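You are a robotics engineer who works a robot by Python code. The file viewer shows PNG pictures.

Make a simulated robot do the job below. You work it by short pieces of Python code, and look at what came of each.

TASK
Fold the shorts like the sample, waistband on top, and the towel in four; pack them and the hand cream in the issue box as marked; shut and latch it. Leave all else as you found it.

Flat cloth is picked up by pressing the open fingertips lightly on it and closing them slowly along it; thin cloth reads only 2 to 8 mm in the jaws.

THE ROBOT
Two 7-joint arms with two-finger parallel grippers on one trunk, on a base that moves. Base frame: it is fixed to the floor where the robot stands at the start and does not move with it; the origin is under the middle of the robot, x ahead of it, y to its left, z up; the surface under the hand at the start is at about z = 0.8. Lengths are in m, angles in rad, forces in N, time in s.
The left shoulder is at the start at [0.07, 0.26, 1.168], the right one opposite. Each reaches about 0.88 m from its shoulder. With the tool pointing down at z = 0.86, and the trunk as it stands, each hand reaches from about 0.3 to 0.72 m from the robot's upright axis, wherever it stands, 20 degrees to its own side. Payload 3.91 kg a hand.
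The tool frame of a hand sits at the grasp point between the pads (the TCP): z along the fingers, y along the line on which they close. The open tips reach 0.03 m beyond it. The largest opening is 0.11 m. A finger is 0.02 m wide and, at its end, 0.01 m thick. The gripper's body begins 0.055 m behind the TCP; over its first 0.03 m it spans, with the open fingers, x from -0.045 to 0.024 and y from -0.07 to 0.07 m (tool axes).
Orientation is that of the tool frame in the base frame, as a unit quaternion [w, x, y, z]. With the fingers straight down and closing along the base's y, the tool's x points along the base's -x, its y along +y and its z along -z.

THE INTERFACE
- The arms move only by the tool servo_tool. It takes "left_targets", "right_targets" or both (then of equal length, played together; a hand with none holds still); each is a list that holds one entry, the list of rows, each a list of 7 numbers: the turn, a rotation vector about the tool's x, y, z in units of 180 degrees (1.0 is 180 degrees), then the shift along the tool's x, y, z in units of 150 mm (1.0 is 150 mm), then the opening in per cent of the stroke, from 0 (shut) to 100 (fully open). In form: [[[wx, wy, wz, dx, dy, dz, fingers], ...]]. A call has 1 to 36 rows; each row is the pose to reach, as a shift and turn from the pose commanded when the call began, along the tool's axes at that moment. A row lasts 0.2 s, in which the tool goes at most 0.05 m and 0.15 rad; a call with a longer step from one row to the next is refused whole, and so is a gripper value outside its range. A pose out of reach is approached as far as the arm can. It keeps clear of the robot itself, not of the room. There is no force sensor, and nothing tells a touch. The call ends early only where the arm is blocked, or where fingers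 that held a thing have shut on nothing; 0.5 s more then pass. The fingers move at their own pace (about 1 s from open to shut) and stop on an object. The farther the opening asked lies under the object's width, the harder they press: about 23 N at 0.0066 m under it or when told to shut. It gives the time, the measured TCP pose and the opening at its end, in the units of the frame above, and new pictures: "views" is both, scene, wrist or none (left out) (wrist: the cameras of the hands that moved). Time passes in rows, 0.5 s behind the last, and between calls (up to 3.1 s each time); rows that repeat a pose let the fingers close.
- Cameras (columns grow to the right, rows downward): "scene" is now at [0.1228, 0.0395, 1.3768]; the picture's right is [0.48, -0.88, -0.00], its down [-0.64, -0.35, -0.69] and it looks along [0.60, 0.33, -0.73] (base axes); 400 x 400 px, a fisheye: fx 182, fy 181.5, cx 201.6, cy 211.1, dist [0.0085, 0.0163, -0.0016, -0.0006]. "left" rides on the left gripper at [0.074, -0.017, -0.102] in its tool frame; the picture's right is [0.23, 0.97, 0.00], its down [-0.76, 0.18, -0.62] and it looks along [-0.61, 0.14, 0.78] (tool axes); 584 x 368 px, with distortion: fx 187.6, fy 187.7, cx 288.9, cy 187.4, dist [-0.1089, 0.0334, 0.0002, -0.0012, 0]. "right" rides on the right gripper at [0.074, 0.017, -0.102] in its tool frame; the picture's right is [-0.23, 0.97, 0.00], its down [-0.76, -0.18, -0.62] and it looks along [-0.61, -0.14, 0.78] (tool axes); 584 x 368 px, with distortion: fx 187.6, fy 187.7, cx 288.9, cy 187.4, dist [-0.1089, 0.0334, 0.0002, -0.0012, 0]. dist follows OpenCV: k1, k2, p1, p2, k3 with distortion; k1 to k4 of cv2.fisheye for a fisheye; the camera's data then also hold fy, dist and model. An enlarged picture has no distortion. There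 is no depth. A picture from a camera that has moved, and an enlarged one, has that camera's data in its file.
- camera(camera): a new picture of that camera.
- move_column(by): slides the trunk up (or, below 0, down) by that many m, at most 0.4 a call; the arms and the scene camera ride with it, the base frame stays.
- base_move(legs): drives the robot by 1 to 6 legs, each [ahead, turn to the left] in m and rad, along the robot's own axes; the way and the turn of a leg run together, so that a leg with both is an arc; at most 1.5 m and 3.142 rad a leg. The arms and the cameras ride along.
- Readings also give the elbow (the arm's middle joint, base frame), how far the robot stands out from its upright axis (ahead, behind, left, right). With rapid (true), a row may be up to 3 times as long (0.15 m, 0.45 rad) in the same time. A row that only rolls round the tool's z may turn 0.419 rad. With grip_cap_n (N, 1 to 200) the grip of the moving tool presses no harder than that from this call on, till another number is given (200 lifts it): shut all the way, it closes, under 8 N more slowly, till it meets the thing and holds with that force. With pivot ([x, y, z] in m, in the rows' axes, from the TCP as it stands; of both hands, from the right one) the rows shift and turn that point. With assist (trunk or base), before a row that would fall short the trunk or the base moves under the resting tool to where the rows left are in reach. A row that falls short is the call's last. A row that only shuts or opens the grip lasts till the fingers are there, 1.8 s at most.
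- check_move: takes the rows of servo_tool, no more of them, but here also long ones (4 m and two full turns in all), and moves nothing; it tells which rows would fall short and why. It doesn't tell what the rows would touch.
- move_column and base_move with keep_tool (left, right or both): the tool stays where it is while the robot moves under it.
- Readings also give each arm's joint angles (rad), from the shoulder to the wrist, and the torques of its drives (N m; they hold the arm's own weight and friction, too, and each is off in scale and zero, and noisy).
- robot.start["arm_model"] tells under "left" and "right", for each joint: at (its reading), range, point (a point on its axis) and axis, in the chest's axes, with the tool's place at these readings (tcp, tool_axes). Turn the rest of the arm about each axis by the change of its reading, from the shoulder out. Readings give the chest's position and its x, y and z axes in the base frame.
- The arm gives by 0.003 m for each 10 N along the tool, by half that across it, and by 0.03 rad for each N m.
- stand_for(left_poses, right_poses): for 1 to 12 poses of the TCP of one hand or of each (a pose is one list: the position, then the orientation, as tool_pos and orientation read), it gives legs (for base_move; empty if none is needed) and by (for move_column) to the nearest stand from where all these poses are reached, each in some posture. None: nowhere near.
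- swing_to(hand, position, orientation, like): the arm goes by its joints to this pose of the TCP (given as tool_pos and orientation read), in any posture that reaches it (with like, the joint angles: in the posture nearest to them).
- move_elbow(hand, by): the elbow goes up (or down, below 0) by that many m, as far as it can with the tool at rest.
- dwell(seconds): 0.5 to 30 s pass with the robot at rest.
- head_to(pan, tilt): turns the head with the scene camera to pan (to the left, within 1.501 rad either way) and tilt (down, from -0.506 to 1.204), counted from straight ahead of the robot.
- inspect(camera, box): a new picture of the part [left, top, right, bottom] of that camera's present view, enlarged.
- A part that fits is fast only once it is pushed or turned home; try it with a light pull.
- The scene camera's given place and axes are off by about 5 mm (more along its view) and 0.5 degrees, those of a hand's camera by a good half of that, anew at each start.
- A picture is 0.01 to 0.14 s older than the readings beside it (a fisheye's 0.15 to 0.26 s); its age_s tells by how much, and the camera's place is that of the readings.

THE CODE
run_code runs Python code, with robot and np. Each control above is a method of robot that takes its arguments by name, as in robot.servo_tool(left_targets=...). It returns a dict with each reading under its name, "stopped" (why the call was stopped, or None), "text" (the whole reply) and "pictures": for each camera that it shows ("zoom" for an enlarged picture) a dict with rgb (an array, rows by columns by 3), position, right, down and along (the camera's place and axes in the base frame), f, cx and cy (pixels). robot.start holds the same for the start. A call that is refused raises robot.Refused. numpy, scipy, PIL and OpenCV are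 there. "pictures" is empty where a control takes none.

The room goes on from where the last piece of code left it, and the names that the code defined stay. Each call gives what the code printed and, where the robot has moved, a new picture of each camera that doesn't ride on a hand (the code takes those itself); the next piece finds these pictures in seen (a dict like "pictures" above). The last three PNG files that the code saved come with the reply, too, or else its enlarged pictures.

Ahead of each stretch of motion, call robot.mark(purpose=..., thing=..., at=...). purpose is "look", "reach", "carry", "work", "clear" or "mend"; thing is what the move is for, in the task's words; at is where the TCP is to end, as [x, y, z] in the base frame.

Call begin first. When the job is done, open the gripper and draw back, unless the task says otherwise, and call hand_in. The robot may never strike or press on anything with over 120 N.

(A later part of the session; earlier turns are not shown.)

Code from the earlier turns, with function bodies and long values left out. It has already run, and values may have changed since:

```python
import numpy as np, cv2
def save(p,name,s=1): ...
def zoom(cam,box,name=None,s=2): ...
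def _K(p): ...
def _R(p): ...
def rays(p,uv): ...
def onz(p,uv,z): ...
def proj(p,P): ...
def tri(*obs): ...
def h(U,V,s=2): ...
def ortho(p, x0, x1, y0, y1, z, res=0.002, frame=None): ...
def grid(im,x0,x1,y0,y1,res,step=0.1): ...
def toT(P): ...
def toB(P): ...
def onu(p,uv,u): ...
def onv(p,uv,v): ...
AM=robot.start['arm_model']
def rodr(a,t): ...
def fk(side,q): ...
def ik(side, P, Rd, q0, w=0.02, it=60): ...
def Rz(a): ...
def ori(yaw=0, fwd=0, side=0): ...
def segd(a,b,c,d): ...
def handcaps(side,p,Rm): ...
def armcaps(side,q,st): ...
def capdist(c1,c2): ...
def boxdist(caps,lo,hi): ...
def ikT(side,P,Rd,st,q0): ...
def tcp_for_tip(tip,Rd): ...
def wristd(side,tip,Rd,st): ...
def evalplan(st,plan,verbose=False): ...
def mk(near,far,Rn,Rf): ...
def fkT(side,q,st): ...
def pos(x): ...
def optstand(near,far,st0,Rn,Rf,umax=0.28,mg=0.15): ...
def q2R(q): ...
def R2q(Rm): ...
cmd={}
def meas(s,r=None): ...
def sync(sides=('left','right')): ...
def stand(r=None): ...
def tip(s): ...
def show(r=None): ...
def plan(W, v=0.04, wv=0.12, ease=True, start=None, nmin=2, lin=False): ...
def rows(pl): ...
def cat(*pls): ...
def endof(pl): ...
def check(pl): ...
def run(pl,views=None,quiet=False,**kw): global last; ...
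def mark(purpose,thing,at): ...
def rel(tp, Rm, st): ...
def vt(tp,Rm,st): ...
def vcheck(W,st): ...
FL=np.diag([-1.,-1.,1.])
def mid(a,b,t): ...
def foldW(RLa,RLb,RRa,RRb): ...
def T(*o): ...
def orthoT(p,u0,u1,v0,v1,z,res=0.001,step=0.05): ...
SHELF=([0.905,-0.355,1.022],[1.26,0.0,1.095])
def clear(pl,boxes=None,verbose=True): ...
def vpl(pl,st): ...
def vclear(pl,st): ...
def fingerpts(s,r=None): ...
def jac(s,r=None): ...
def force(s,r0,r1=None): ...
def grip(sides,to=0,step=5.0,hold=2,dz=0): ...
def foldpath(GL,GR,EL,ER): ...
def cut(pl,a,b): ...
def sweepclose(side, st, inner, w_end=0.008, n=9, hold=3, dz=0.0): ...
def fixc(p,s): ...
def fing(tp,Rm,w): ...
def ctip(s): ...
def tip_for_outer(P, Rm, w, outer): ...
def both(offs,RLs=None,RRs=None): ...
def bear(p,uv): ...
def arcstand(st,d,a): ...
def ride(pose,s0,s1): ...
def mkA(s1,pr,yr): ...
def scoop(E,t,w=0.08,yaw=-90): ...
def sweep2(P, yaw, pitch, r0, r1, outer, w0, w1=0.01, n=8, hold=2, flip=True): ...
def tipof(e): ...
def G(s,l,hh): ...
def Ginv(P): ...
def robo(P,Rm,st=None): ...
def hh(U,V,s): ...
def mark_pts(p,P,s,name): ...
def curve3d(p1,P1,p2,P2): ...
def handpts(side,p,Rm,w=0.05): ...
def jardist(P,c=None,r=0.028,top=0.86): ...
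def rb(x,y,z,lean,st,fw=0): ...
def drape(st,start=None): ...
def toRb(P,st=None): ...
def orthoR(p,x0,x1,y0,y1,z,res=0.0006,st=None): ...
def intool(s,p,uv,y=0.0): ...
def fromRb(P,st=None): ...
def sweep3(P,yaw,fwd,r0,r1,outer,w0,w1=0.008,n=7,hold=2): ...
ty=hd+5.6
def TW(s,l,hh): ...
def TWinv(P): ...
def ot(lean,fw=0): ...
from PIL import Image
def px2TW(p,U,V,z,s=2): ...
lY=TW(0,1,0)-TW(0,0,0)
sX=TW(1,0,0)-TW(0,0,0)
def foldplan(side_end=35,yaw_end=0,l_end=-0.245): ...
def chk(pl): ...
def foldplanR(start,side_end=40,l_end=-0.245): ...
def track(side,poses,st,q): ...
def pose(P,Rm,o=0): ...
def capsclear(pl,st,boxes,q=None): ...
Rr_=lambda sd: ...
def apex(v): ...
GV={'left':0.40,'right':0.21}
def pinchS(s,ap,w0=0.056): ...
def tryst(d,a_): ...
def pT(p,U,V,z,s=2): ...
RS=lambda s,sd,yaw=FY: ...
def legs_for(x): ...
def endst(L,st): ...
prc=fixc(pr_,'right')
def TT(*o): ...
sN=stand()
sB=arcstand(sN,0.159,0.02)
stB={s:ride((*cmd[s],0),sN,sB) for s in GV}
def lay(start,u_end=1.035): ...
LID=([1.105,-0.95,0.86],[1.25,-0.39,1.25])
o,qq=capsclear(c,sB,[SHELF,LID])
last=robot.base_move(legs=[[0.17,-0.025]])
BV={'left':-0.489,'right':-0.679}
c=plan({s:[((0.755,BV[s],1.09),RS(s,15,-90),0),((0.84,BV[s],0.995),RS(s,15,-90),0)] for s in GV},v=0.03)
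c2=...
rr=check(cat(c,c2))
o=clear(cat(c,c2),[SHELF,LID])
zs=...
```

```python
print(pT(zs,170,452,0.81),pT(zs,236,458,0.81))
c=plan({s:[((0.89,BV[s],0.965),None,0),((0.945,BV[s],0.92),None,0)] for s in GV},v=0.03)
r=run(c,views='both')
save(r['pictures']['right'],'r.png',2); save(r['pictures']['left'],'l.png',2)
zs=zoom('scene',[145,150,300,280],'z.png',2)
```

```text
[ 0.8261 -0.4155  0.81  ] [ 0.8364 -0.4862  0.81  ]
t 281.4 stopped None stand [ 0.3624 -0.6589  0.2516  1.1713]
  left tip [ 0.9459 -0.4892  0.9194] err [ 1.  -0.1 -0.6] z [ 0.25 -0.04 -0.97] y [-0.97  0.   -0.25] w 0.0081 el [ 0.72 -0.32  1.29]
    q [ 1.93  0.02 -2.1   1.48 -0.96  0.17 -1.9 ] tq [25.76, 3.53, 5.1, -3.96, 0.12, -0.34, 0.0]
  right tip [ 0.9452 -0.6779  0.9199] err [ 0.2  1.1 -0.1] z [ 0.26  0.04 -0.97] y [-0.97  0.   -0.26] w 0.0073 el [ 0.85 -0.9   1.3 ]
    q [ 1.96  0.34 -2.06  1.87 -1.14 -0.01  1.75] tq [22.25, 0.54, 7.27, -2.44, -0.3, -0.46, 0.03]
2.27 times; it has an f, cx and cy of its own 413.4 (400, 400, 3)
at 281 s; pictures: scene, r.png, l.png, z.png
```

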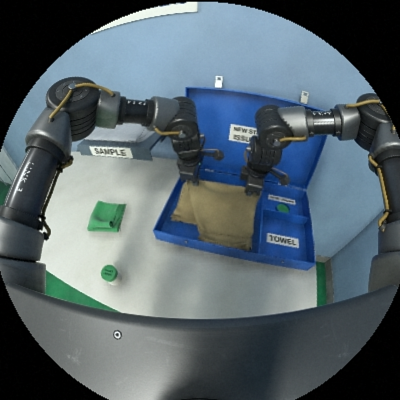

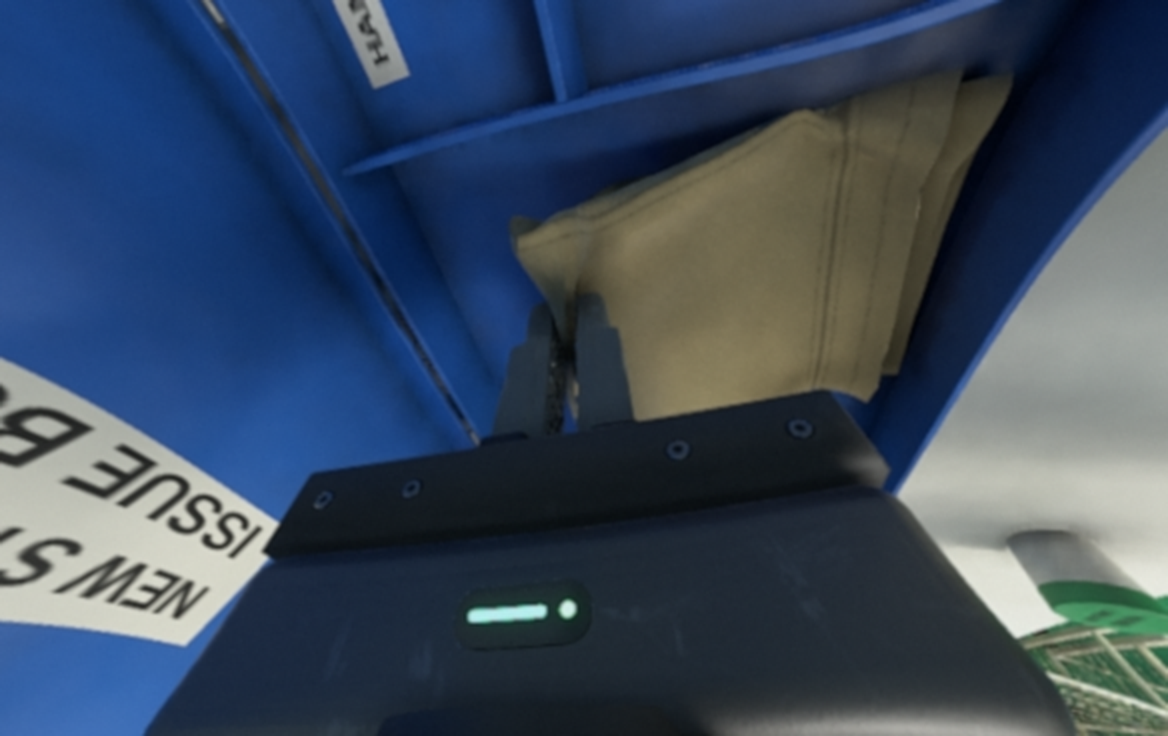

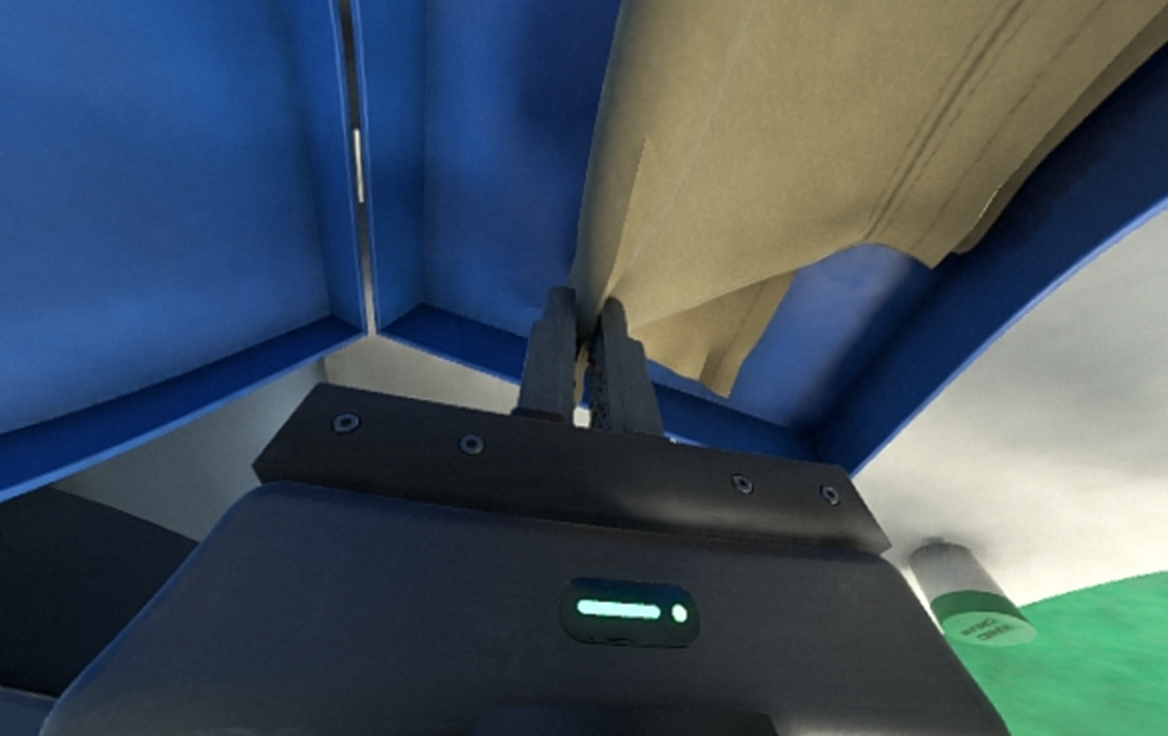

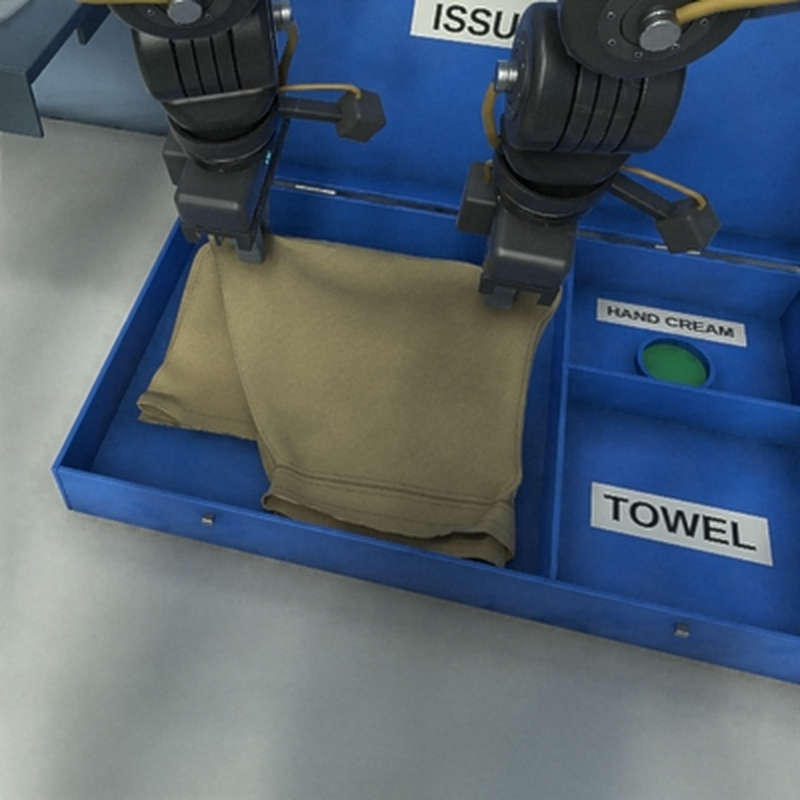

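```python
BV={'left':-0.492,'right':-0.682}
c=plan({s:[((0.99,BV[s],0.87),None,0),((1.018,BV[s],0.832),RS(s,8,-90),0)] for s in GV},v=0.028)
rr=check(c); o=clear(c,[SHELF,LID])
if 'every row' in rr['text'] and o[:,2].min()>0.02:
    r=run(c,views='both')
    save(r['pictures']['right'],'r.png',2); save(r['pictures']['left'],'l.png',2)
    zs=zoom('scene',[145,150,300,280],'z.png',2)
```

```text
7 rows: every row is in reach
ik err 0.0002 arms 0.051 at 6 boxes [0.047 0.021] at [4 6] of 7
t 283.9 stopped None stand [ 0.3621 -0.6588  0.2516  1.1703]
  left tip [ 1.0185 -0.4921  0.8319] err [ 0.6 -0.  -0.1] z [ 0.14 -0.04 -0.99] y [-0.99 -0.   -0.14] w 0.0081 el [ 0.74 -0.42  1.18]
    q [ 1.64 -0.26 -2.28  0.66 -0.99  0.53 -2.28] tq [27.85, 1.96, 2.18, -4.78, 0.37, -0.38, 0.01]
  right tip [ 1.0181 -0.6812  0.832 ] err [0.2 0.6 0. ] z [ 0.14  0.04 -0.99] y [-0.99 -0.   -0.14] w 0.0073 el [ 0.87 -0.88  1.23]
    q [ 1.76  0.28 -2.17  1.4  -1.    0.14  1.4 ] tq [24.33, 1.41, 6.3, -2.98, -0.07, -0.5, -0.06]
2.27 times; it has an f, cx and cy of its own 413.4 (400, 400, 3)
at 284 s; pictures: scene, r.png, l.png, z.png
```

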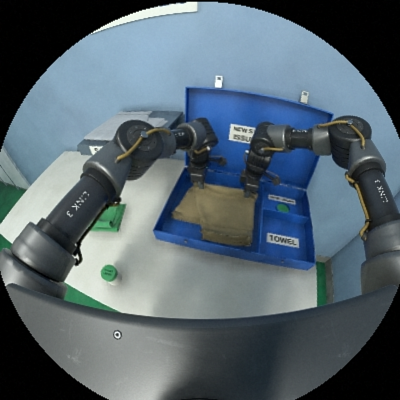

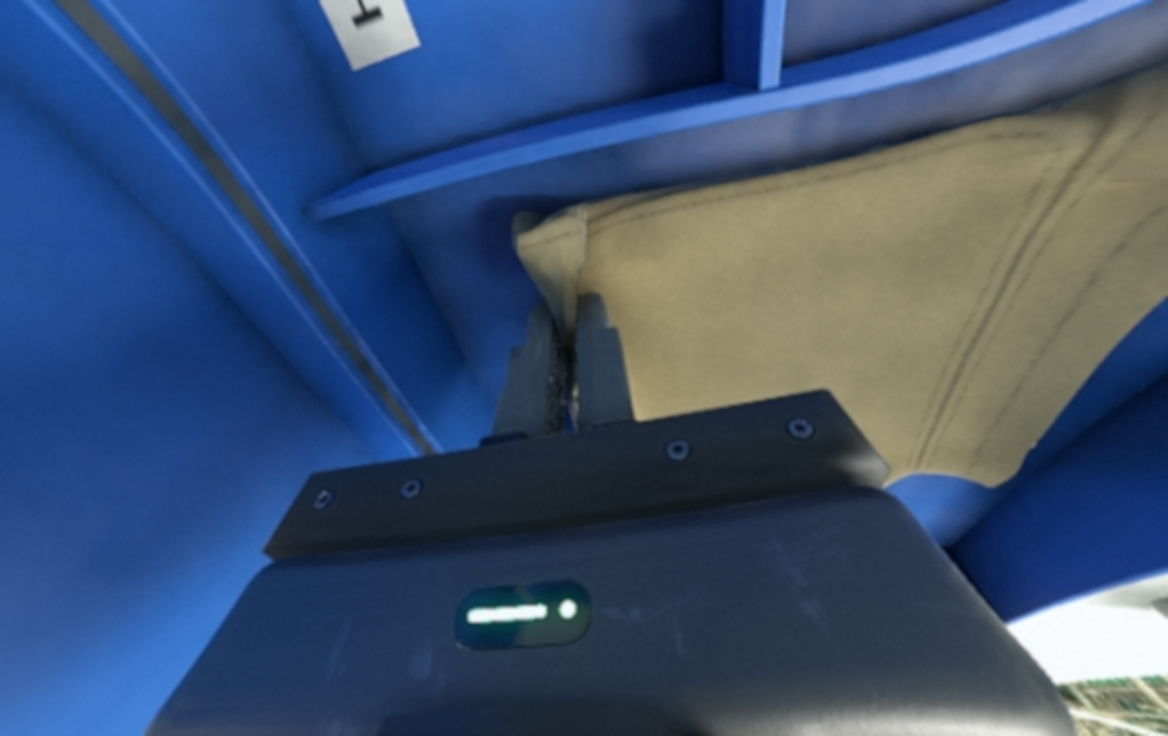

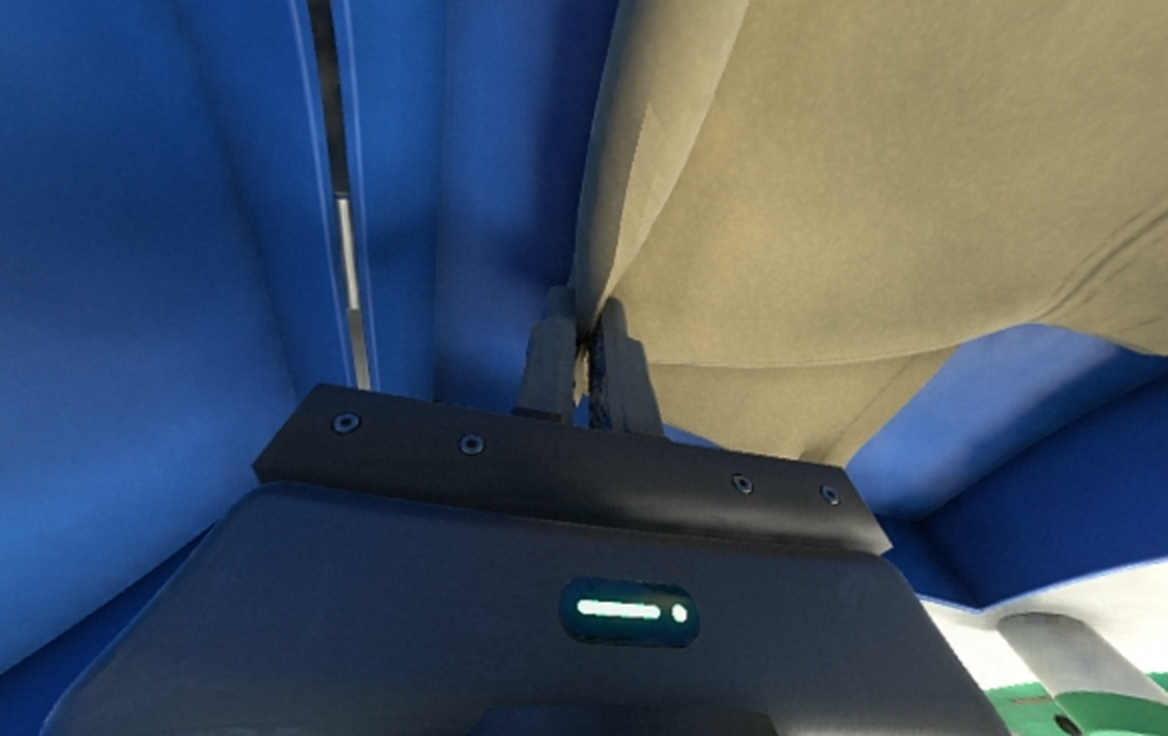

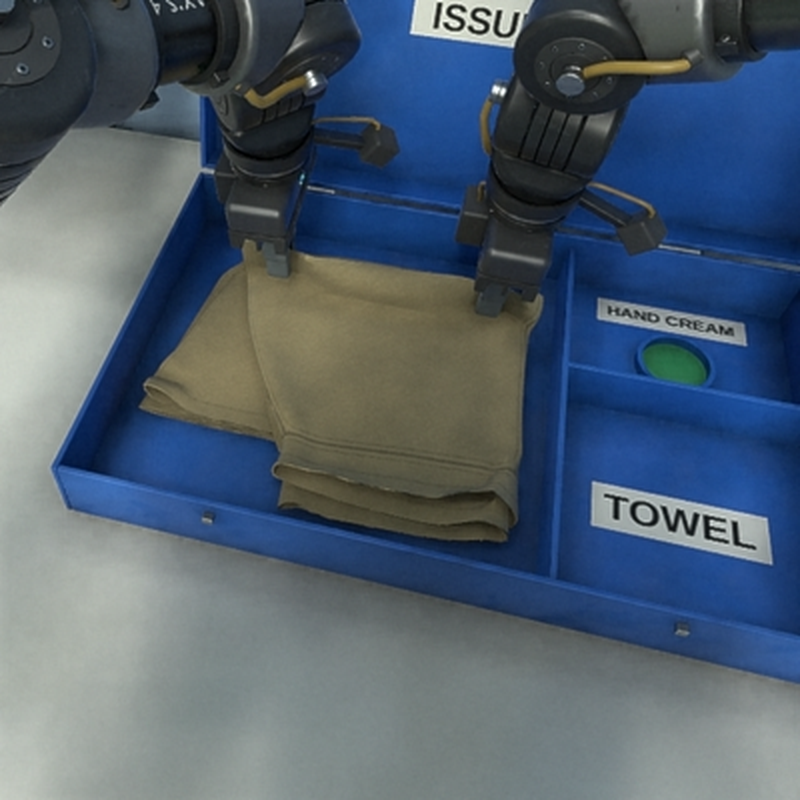

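```python
c1=plan({s:[((1.026,BV[s],0.833),RS(s,11,-90),25),((1.034,BV[s],0.836),RS(s,14,-90),46)] for s in GV},v=0.006,wv=0.04,ease=False)
c2=plan({s:[((1.028,BV[s],0.875),RS(s,16,-90),46),((0.975,BV[s],0.925),RS(s,16,-90),46)] for s in GV},v=0.03,start=endof(c1))
c=cat(c1,c2); rr=check(c); o=clear(c,[SHELF,LID])
if 'every row' in rr['text'] and o[:,2].min()>0.02:
    mark('clear','shorts',c['right'][-1][0])
    r=run(c,views='both')
    save(r['pictures']['right'],'r.png',2); save(r['pictures']['left'],'l.png',2)
    zs=zoom('scene',[145,150,300,280],'z.png',2)
```

```text
9 rows: every row is in reach
ik err 0.0002 arms 0.051 at 1 boxes [0.046 0.018] at [2 2] of 9
t 286.6 stopped None stand [ 0.3622 -0.6589  0.2516  1.1718]
  left tip [ 0.9758 -0.4919  0.9244] err [ 0.9  0.1 -0.6] z [ 0.27 -0.03 -0.96] y [-0.96 -0.   -0.27] w 0.0505 el [ 0.73 -0.33  1.27]
    q [ 1.87 -0.   -2.02  1.32 -1.04  0.17 -2.02] tq [25.58, 2.55, 5.44, -3.48, 0.37, -0.22, 0.03]
  right tip [ 0.9758 -0.6812  0.9245] err [ 0.8  0.6 -0.5] z [ 0.27  0.04 -0.96] y [-0.96 -0.   -0.27] w 0.0502 el [ 0.85 -0.91  1.3 ]
    q [ 1.96  0.35 -2.08  1.77 -1.12  0.    1.64] tq [21.99, 0.08, 7.24, -2.69, -0.03, -0.41, -0.01]
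2.27 times; it has an f, cx and cy of its own 413.4 (400, 400, 3)
at 287 s; pictures: scene, r.png, l.png, z.png
```

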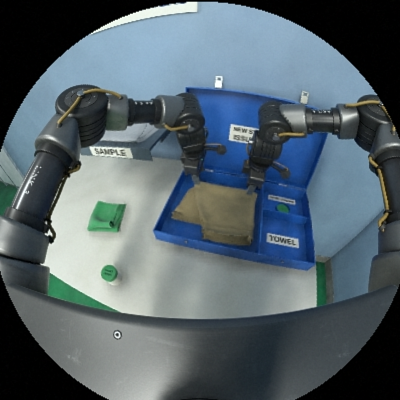

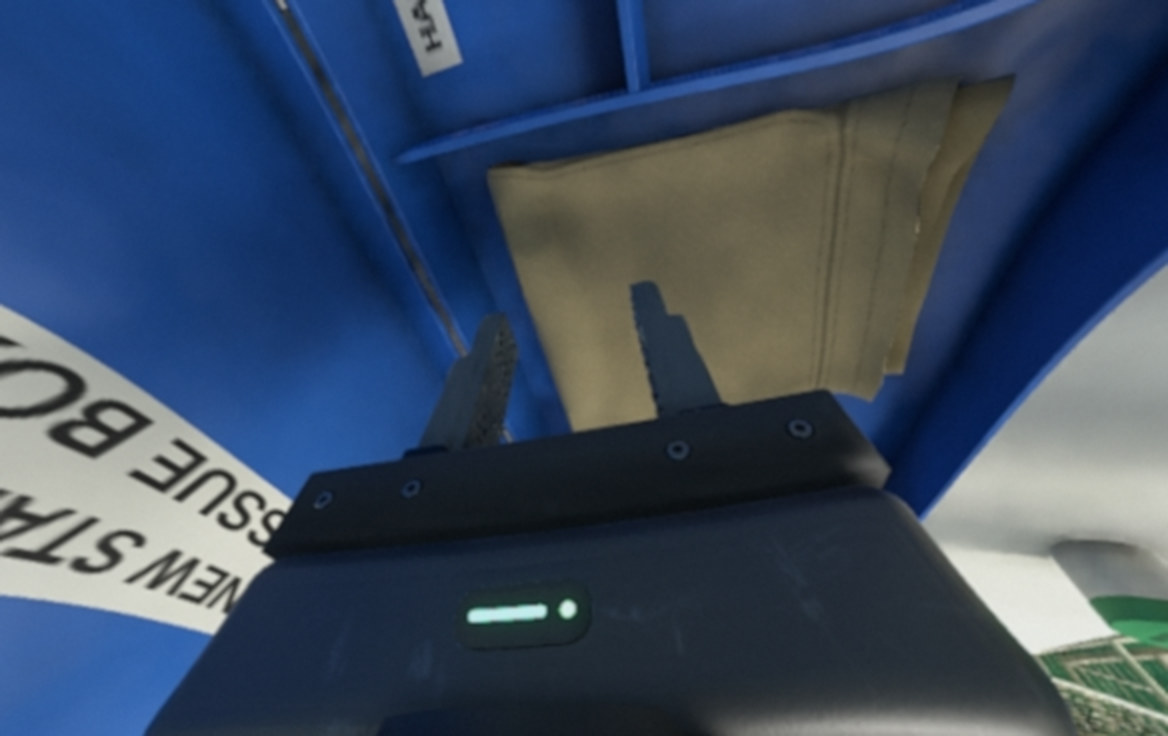

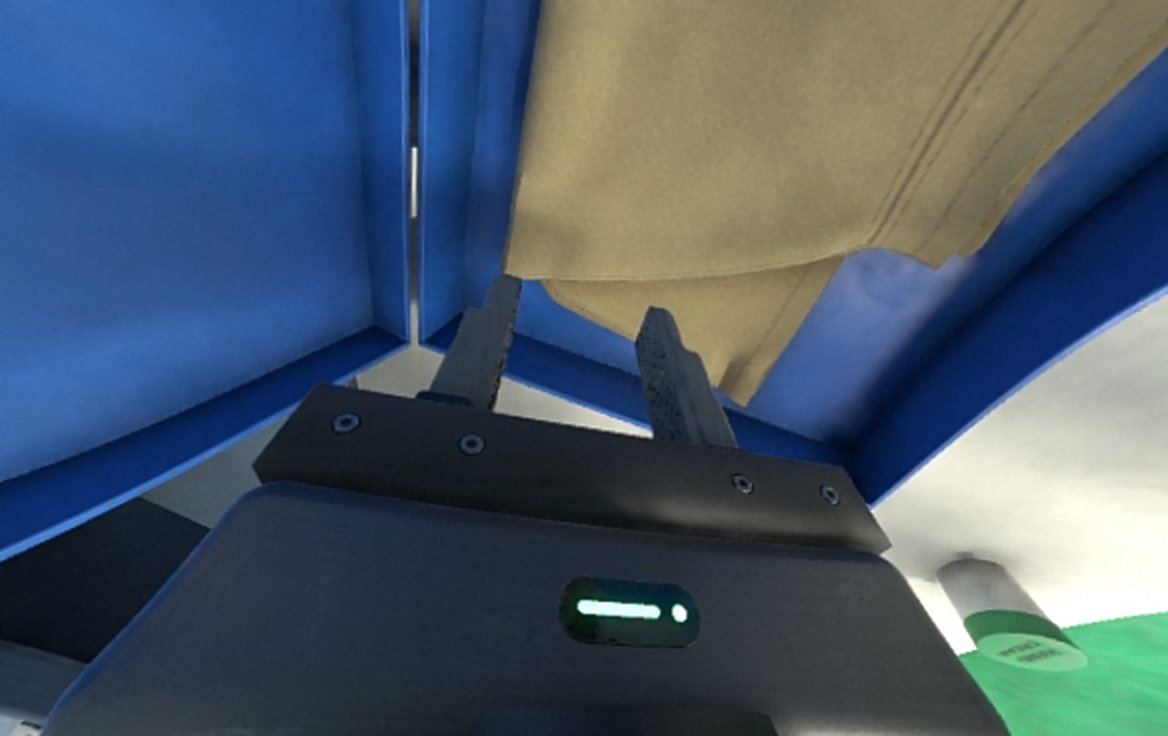

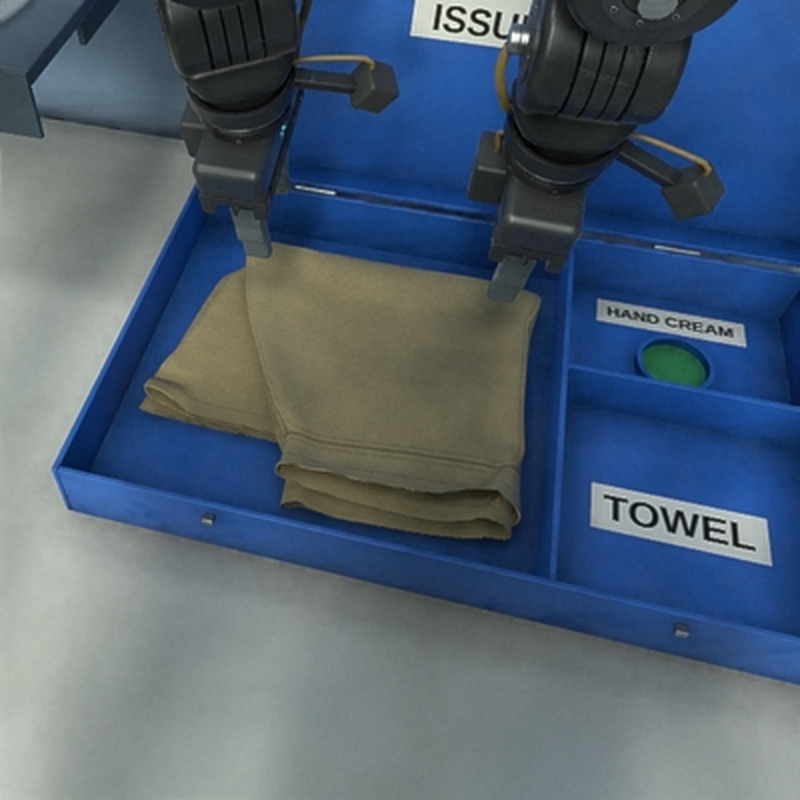

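```python
zt=zoom('scene',[80,190,135,245],'z1.png',2)
zb=zoom('scene',[250,180,325,280],'z2.png',2)
ps=robot.camera(camera='scene')['pictures']['scene']
Image.fromarray(ps['rgb']).resize((1000,1000),Image.LANCZOS).save('s.png')
```

```text
5.36 times; it has an f, cx and cy of its own 975.3 (400, 400, 3)
3.25 times; it has an f, cx and cy of its own 590.9 (400, 400, 3)
at 287 s; pictures: z1.png, z2.png, s.png
```

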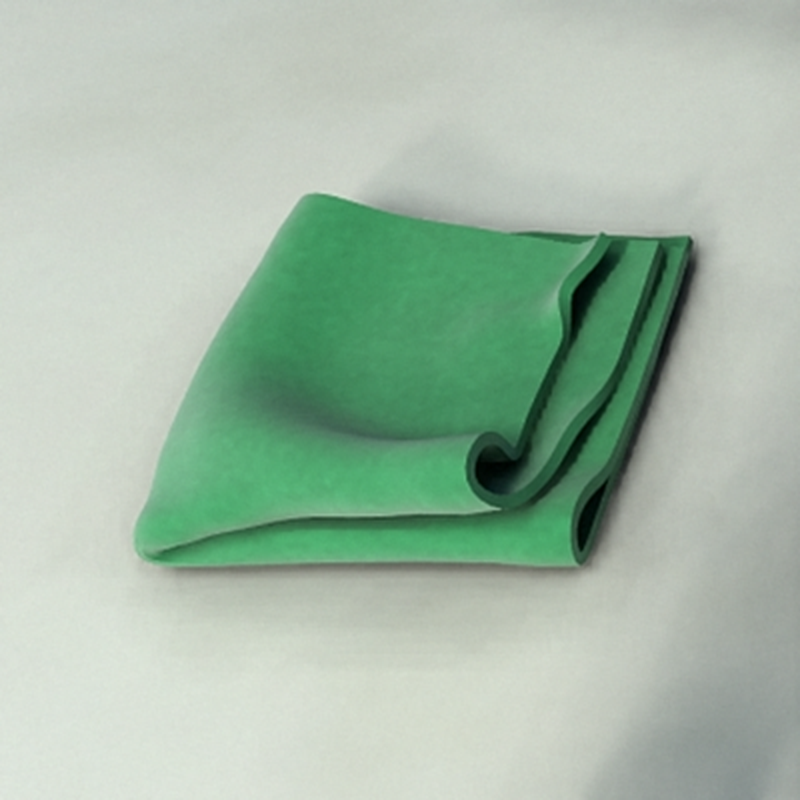

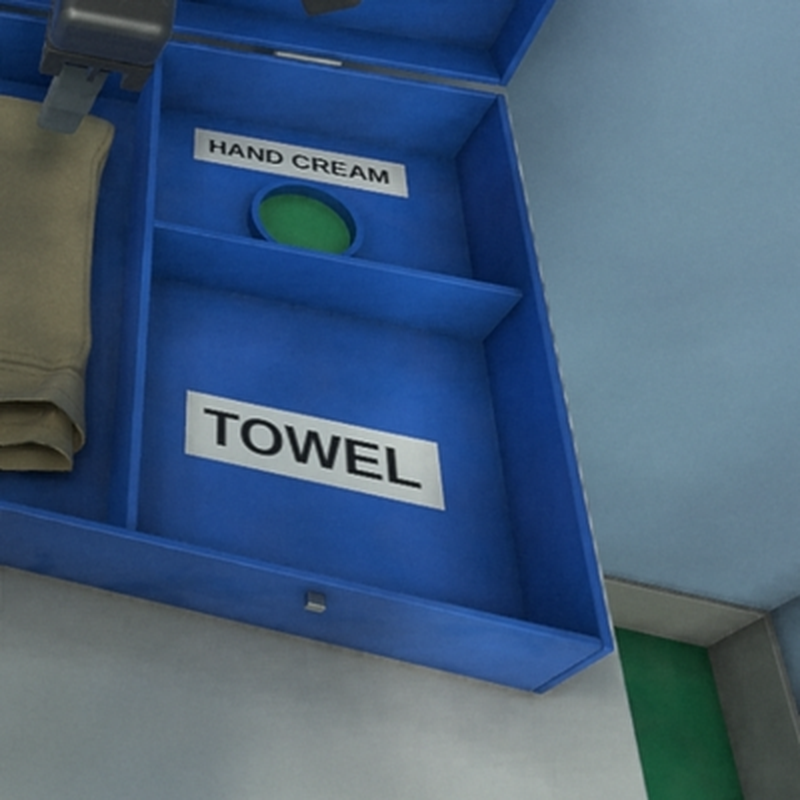

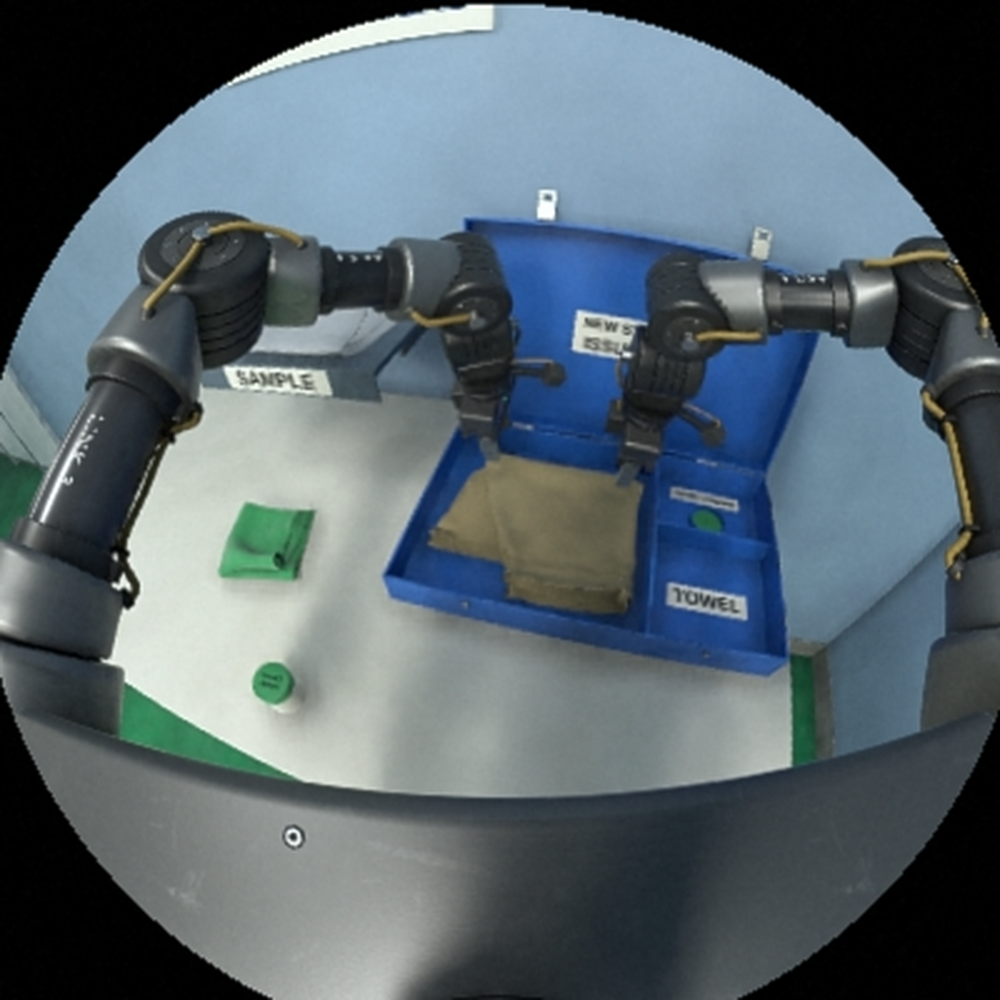

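```python
for nm,(U,V,z_) in dict(farfold=(305,196,0.825),kink=(137,548,0.81),mid=(205,358,0.82),nearR=(583,563,0.803),farR=(692,240,0.804)).items(): print(nm,px2TW(zt,U,V,z_),pT(zt,U,V,z_))
print('wall',pT(zb,708,647,0.0),pT(zb,742,800,0.0))
for nm,(U,V,z_) in dict(FRtop=(612,652,0.864),FRbot=(538,692,0.80),BRtop=(503,94,0.864),xdivR_top=(522,293,0.85),xdivR_bot=(483,341,0.806),xdivL_top=(155,224,0.85),xdivL_bot=(152,277,0.806),BRfloor=(455,157,0.806),ring=(307,222,0.812),ringL=(248,215,0.818),ringR=(365,230,0.818),ringB=(298,181,0.818),pin=(316,600,0.85)).items(): print(nm,pT(zb,U,V,z_))
def pinchT(l_ap,s_c=-0.068,w0=0.054):
    P=TW(s_c,l_ap+0.012,0.0)
    s0,cl=sweep2(P,ty,8,-9,-18,lY,w0,0.014)
    d=(s_c-TWinv(tipof(s0))[0])*sX
    return (s0[0]+d,s0[1],s0[2]),[(p+d,Rm,o) for p,Rm,o in cl]
s0,cl=pinchT(-0.205); hvT=(s0[0]+[0,0,0.075],s0[1],s0[2])
sN=stand(); PR_,RR_=robo((0.36,-0.27,0.99),ori(0,5,0)@FL)
p0=plan({'left':[((0.83,-0.46,0.95),mid(cmd['left'][1],hvT[1],0.25),48),((0.735,-0.30,0.93),mid(cmd['left'][1],hvT[1],0.6),48),(tipof(hvT),hvT[1],hvT[2])],
         'right':[((0.90,-0.73,0.965),mid(cmd['right'][1],RR_,0.25),55),((0.83,-0.78,0.985),mid(cmd['right'][1],RR_,0.6),65),(PR_,RR_,80)]},v=0.042,wv=0.14)
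print(PR_); check(p0); clear(p0,[SHELF,LID])
a=plan({'left':[(tipof(s0),s0[1],s0[2])]},v=0.025,start={'left':hvT})
full=cat({'left':p0['left']},a,{'left':cl}); check(full); clear(full)
print(min(jardist(handpts('left',p_[0],p_[1]),np.array([0.556,-0.305]),0.032,0.8725) for p_ in full['left']))
```

```text
farfold [ 0.0139 -0.2102  0.025 ] [ 0.8456 -0.0517  0.825 ]
kink [-0.1314 -0.2013  0.01  ] [ 0.7031 -0.0814  0.81  ]
mid [-0.0587 -0.1998  0.02  ] [ 0.7728 -0.0607  0.82  ]
nearR [-0.1353 -0.3492  0.003 ] [ 0.7384 -0.2251  0.803 ]
farR [ 0.0079 -0.3498  0.004 ] [ 0.8767 -0.1879  0.804 ]
wall [ 1.234  -1.5997  0.    ] [ 1.062  -1.5949  0.    ]
FRtop [ 0.7507 -0.9472  0.864 ]
FRbot [ 0.7546 -0.9497  0.8   ]
BRtop [ 1.102 -0.949  0.864]
xdivR_top [ 0.9576 -0.9466  0.85  ]
xdivR_bot [ 0.9554 -0.9467  0.806 ]
xdivL_top [ 0.9575 -0.7509  0.85  ]
xdivL_bot [ 0.9549 -0.7611  0.806 ]
BRfloor [ 1.1028 -0.9475  0.806 ]
ring [ 1.0165 -0.8501  0.812 ]
ringL [ 1.0076 -0.8131  0.818 ]
ringR [ 1.013  -0.8813  0.818 ]
ringB [ 1.0439 -0.8435  0.818 ]
pin [ 0.75   -0.8301  0.85  ]
[ 0.7781 -0.8307  0.99  ]
17 rows: right hand would fall short: row 15, 16, 17 (row 15: joint 3, 4 at its end (1 is at the shoulder); short by 0.005 m and 0.052 rad; the last pose is in reach with the trunk moved by -0.05 m; with assist the robot looks for a place from which the rows are in reach)
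ik err 0.0133 arms 0.054 at 0 boxes [0.059 0.086] at [3 0] of 17
32 rows: every row is in reach
ik err 0.0001 arms 0.05 at 0 boxes [0.059] at [3] of 32
0.13513568545447407
at 287 s; pictures: scene
```

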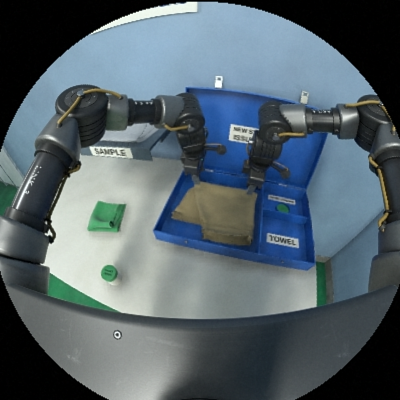

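```python
PR_,RR_=robo((0.43,-0.27,0.98),ori(0,5,0)@FL)
p0=plan({'left':[((0.83,-0.46,0.95),mid(cmd['left'][1],hvT[1],0.25),48),((0.735,-0.30,0.93),mid(cmd['left'][1],hvT[1],0.6),48),(tipof(hvT),hvT[1],hvT[2])],
         'right':[((0.925,-0.72,0.955),mid(cmd['right'][1],RR_,0.25),55),((0.88,-0.77,0.975),mid(cmd['right'][1],RR_,0.6),65),(PR_,RR_,80)]},v=0.042,wv=0.14)
rr=check(p0); o=clear(p0,[SHELF,LID])
for hd in (-0.3,-0.4,-0.5):
    st=sN.copy(); st[2]=hd
    l_=plan({'left':[((0.856,-0.90,1.0),ori(0,8,0)@FL,0),((0.856,-0.895,0.92),None,0),((0.856,-0.81,0.835),None,0)]},start={'left':ride(hvT,sN,st)})
    print(hd,chk(vpl(l_,st)))
if 'every row' in rr['text'] and o[:,2].min()>0.02:
    mark('reach','towel',s0[0])
    r=run(p0,views='both')
    save(r['pictures']['right'],'r.png',2); save(r['pictures']['left'],'l.png',2)
```

```text
17 rows: every row is in reach
ik err 0.0002 arms 0.053 at 0 boxes [0.059 0.085] at [3 0] of 17
-0.3 left hand would fall short: row 15, 16, 17, 18 (row 15: the arm would meet the other arm; short by 0.004 m and 0.0 rad; another po
-0.4 every row is in reach
-0.5 every row is in reach
t 290.6 stopped None stand [ 0.3621 -0.6588  0.2517  1.1723]
  left tip [ 0.7693 -0.0818  0.8797] err [ 0.2  0.4 -0.9] z [ 0.18 -0.11 -0.98] y [ 0.26 -0.95  0.16] w 0.0535 el [ 0.48 -0.03  1.21]
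    q [ 1.82  1.06 -1.98  1.61 -1.17  0.17 -0.98] tq [18.88, -1.75, 6.82, -0.77, 0.44, -0.09, 0.09]
  right tip [ 0.846  -0.8122  0.9801] err [0.1 1.  0.1] z [ 0.09  0.02 -1.  ] y [ 0.25 -0.97 -0.  ] w 0.0872 el [ 0.79 -1.04  1.36]
    q [ 2.25  0.68 -2.14  2.3  -1.14  0.22 -0.04] tq [15.58, -3.6, 6.56, -3.14, -0.03, -0.24, 0.0]
at 291 s; pictures: scene, r.png, l.png
```

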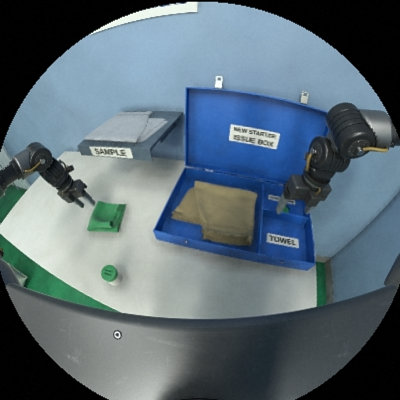

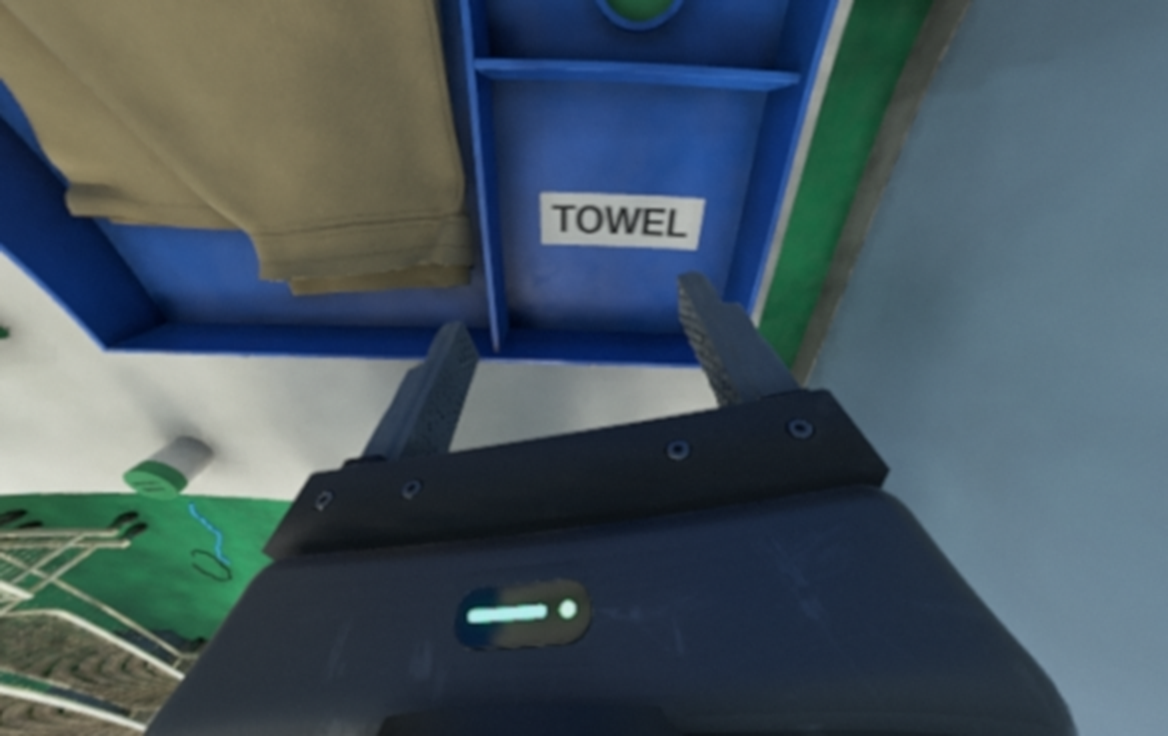

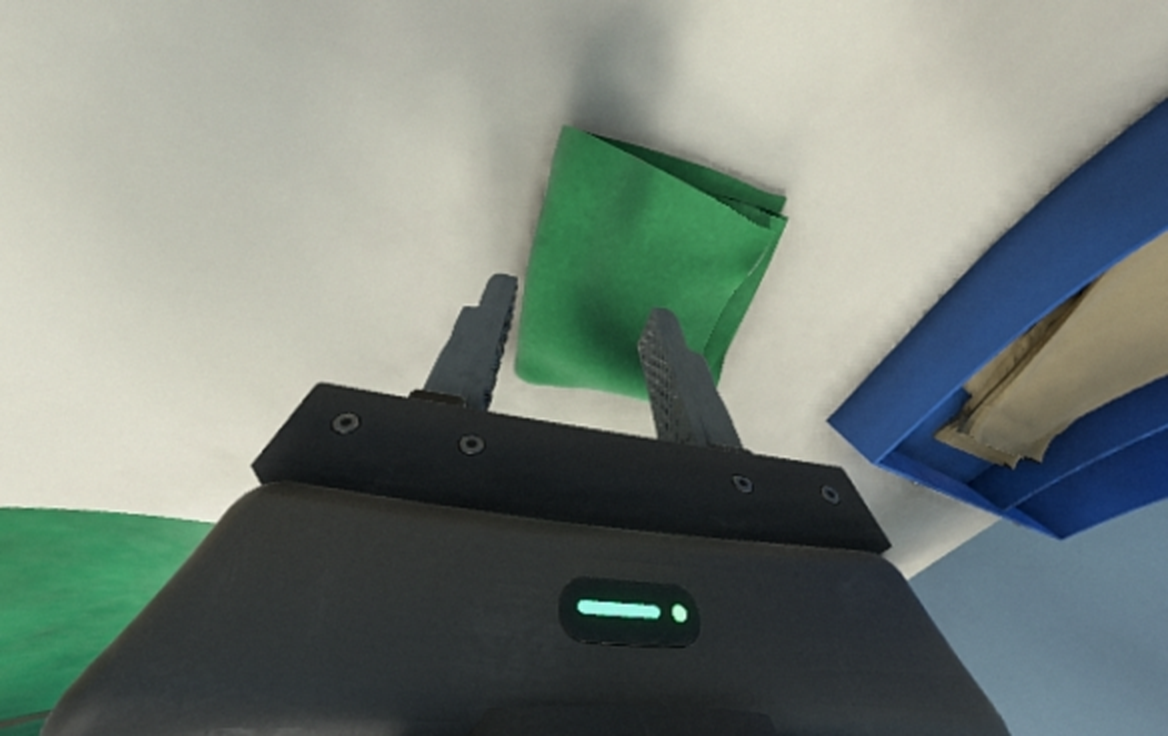

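```python
plc=fixc(r['pictures']['left'],'left'); prB=fixc(r['pictures']['right'],'right')
for U,V in ((563,127),(542,200),(525,270),(515,370)): print(px2TW(plc,U,V,0.813))
for nm,(U,V,z_) in dict(xdivL=(478,66,0.85),xdivR=(800,79,0.85),xfloorL=(493,81,0.806),xfloorR=(768,92,0.806),frontfloorL=(511,327,0.806),divF=(497,351,0.85),rimF=(600,363,0.864),rimR=(790,170,0.864),ringN=(640,30,0.818),ringL=(597,0,0.818),ringR=(686,0,0.818)).items(): print(nm,pT(prB,U,V,z_))
l_ap=px2TW(plc,525,270,0.813)[1]
s0,cl=pinchT(l_ap,-0.072)
a=plan({'left':[(tipof(s0)+[0,0,0.03],s0[1],s0[2]),(tipof(s0),None,None)]},v=0.025)
e=cl[-1]; t0=tipof(e)
c=plan({'left':[(t0+[0,0,0.025],None,0),(t0-0.03*lY+[0,0,0.085],ori(ty,8,-6)@FL,0)]},v=0.028,start={'left':e})
check(cat(a,{'left':cl},c)); clear(cat(a,{'left':cl},c))
r0=last; run(cat(a,{'left':cl})); print(force('left',r0))
mark('carry','towel',(0.856,-0.81,0.865))
r=run(c,views='both'); save(r['pictures']['left'],'l.png',2)
zt=zoom('scene',[65,170,140,245],'z1.png',2)
```

```text
[ 0.    -0.206  0.013]
[-0.0345 -0.2023  0.013 ]
[-0.0719 -0.1998  0.013 ]
[-0.136  -0.2036  0.013 ]
xdivL [ 0.9474 -0.7513  0.85  ]
xdivR [ 0.9477 -0.9402  0.85  ]
xfloorL [ 0.9447 -0.7502  0.806 ]
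xfloorR [ 0.945  -0.9405  0.806 ]
frontfloorL [ 0.7557 -0.7507  0.806 ]
divF [ 0.7552 -0.7466  0.85  ]
rimF [ 0.7553 -0.8316  0.864 ]
rimR [ 0.8999 -0.9417  0.864 ]
ringN [ 0.9722 -0.847   0.818 ]
ringL [ 0.9856 -0.8195  0.818 ]
ringR [ 0.9872 -0.8734  0.818 ]
22 rows: every row is in reach
ik err 0.0002 arms 0.4 at 0 boxes [0.055] at [21] of 22
t 294.1 stopped None stand [ 0.361  -0.6601  0.2517  1.1723]
  left tip [ 0.7708 -0.0973  0.8093] err [1.6 0.  5.8] z [ 0.22 -0.26 -0.94] y [ 0.25 -0.92  0.31] w 0.01 el [ 0.48 -0.03  1.17]
    q [ 1.61  1.08 -1.95  1.53 -0.95  0.25 -1.05] tq [11.12, -1.28, 2.29, -0.1, -0.21, -0.03, 0.08]
  right tip [ 0.8452 -0.8133  0.9802] err [-0.7 -0.   0.2] z [ 0.08  0.02 -1.  ] y [ 0.25 -0.97 -0.  ] w 0.0872 el [ 0.79 -1.04  1.36]
    q [ 2.25  0.68 -2.14  2.3  -1.14  0.22 -0.03] tq [15.74, -3.13, 6.56, -2.83, -0.06, -0.24, -0.05]
[ 1.1  1.2 14.8]
t 295.8 stopped None stand [ 0.3622 -0.6584  0.2517  1.1748]
  left tip [ 0.7774 -0.1254  0.8876] err [ 0.5  0.8 -0.8] z [ 0.16 -0.06 -0.99] y [ 0.26 -0.96  0.1 ] w 0.0092 el [ 0.51 -0.04  1.22]
    q [ 1.81  1.   -1.94  1.74 -1.22  0.08 -0.81] tq [19.49, -2.56, 6.9, -0.46, 0.22, -0.14, 0.03]
  right tip [ 0.8462 -0.8118  0.9803] err [0.3 1.5 0.3] z [ 0.08  0.02 -1.  ] y [ 0.25 -0.97 -0.  ] w 0.0872 el [ 0.79 -1.04  1.36]
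    q [ 2.25  0.68 -2.15  2.3  -1.14  0.22 -0.03] tq [15.25, -2.87, 6.71, -2.88, -0.03, -0.28, -0.03]
3.74 times; it has an f, cx and cy of its own 681.4 (400, 400, 3)
at 296 s; pictures: scene, l.png, z1.png
```

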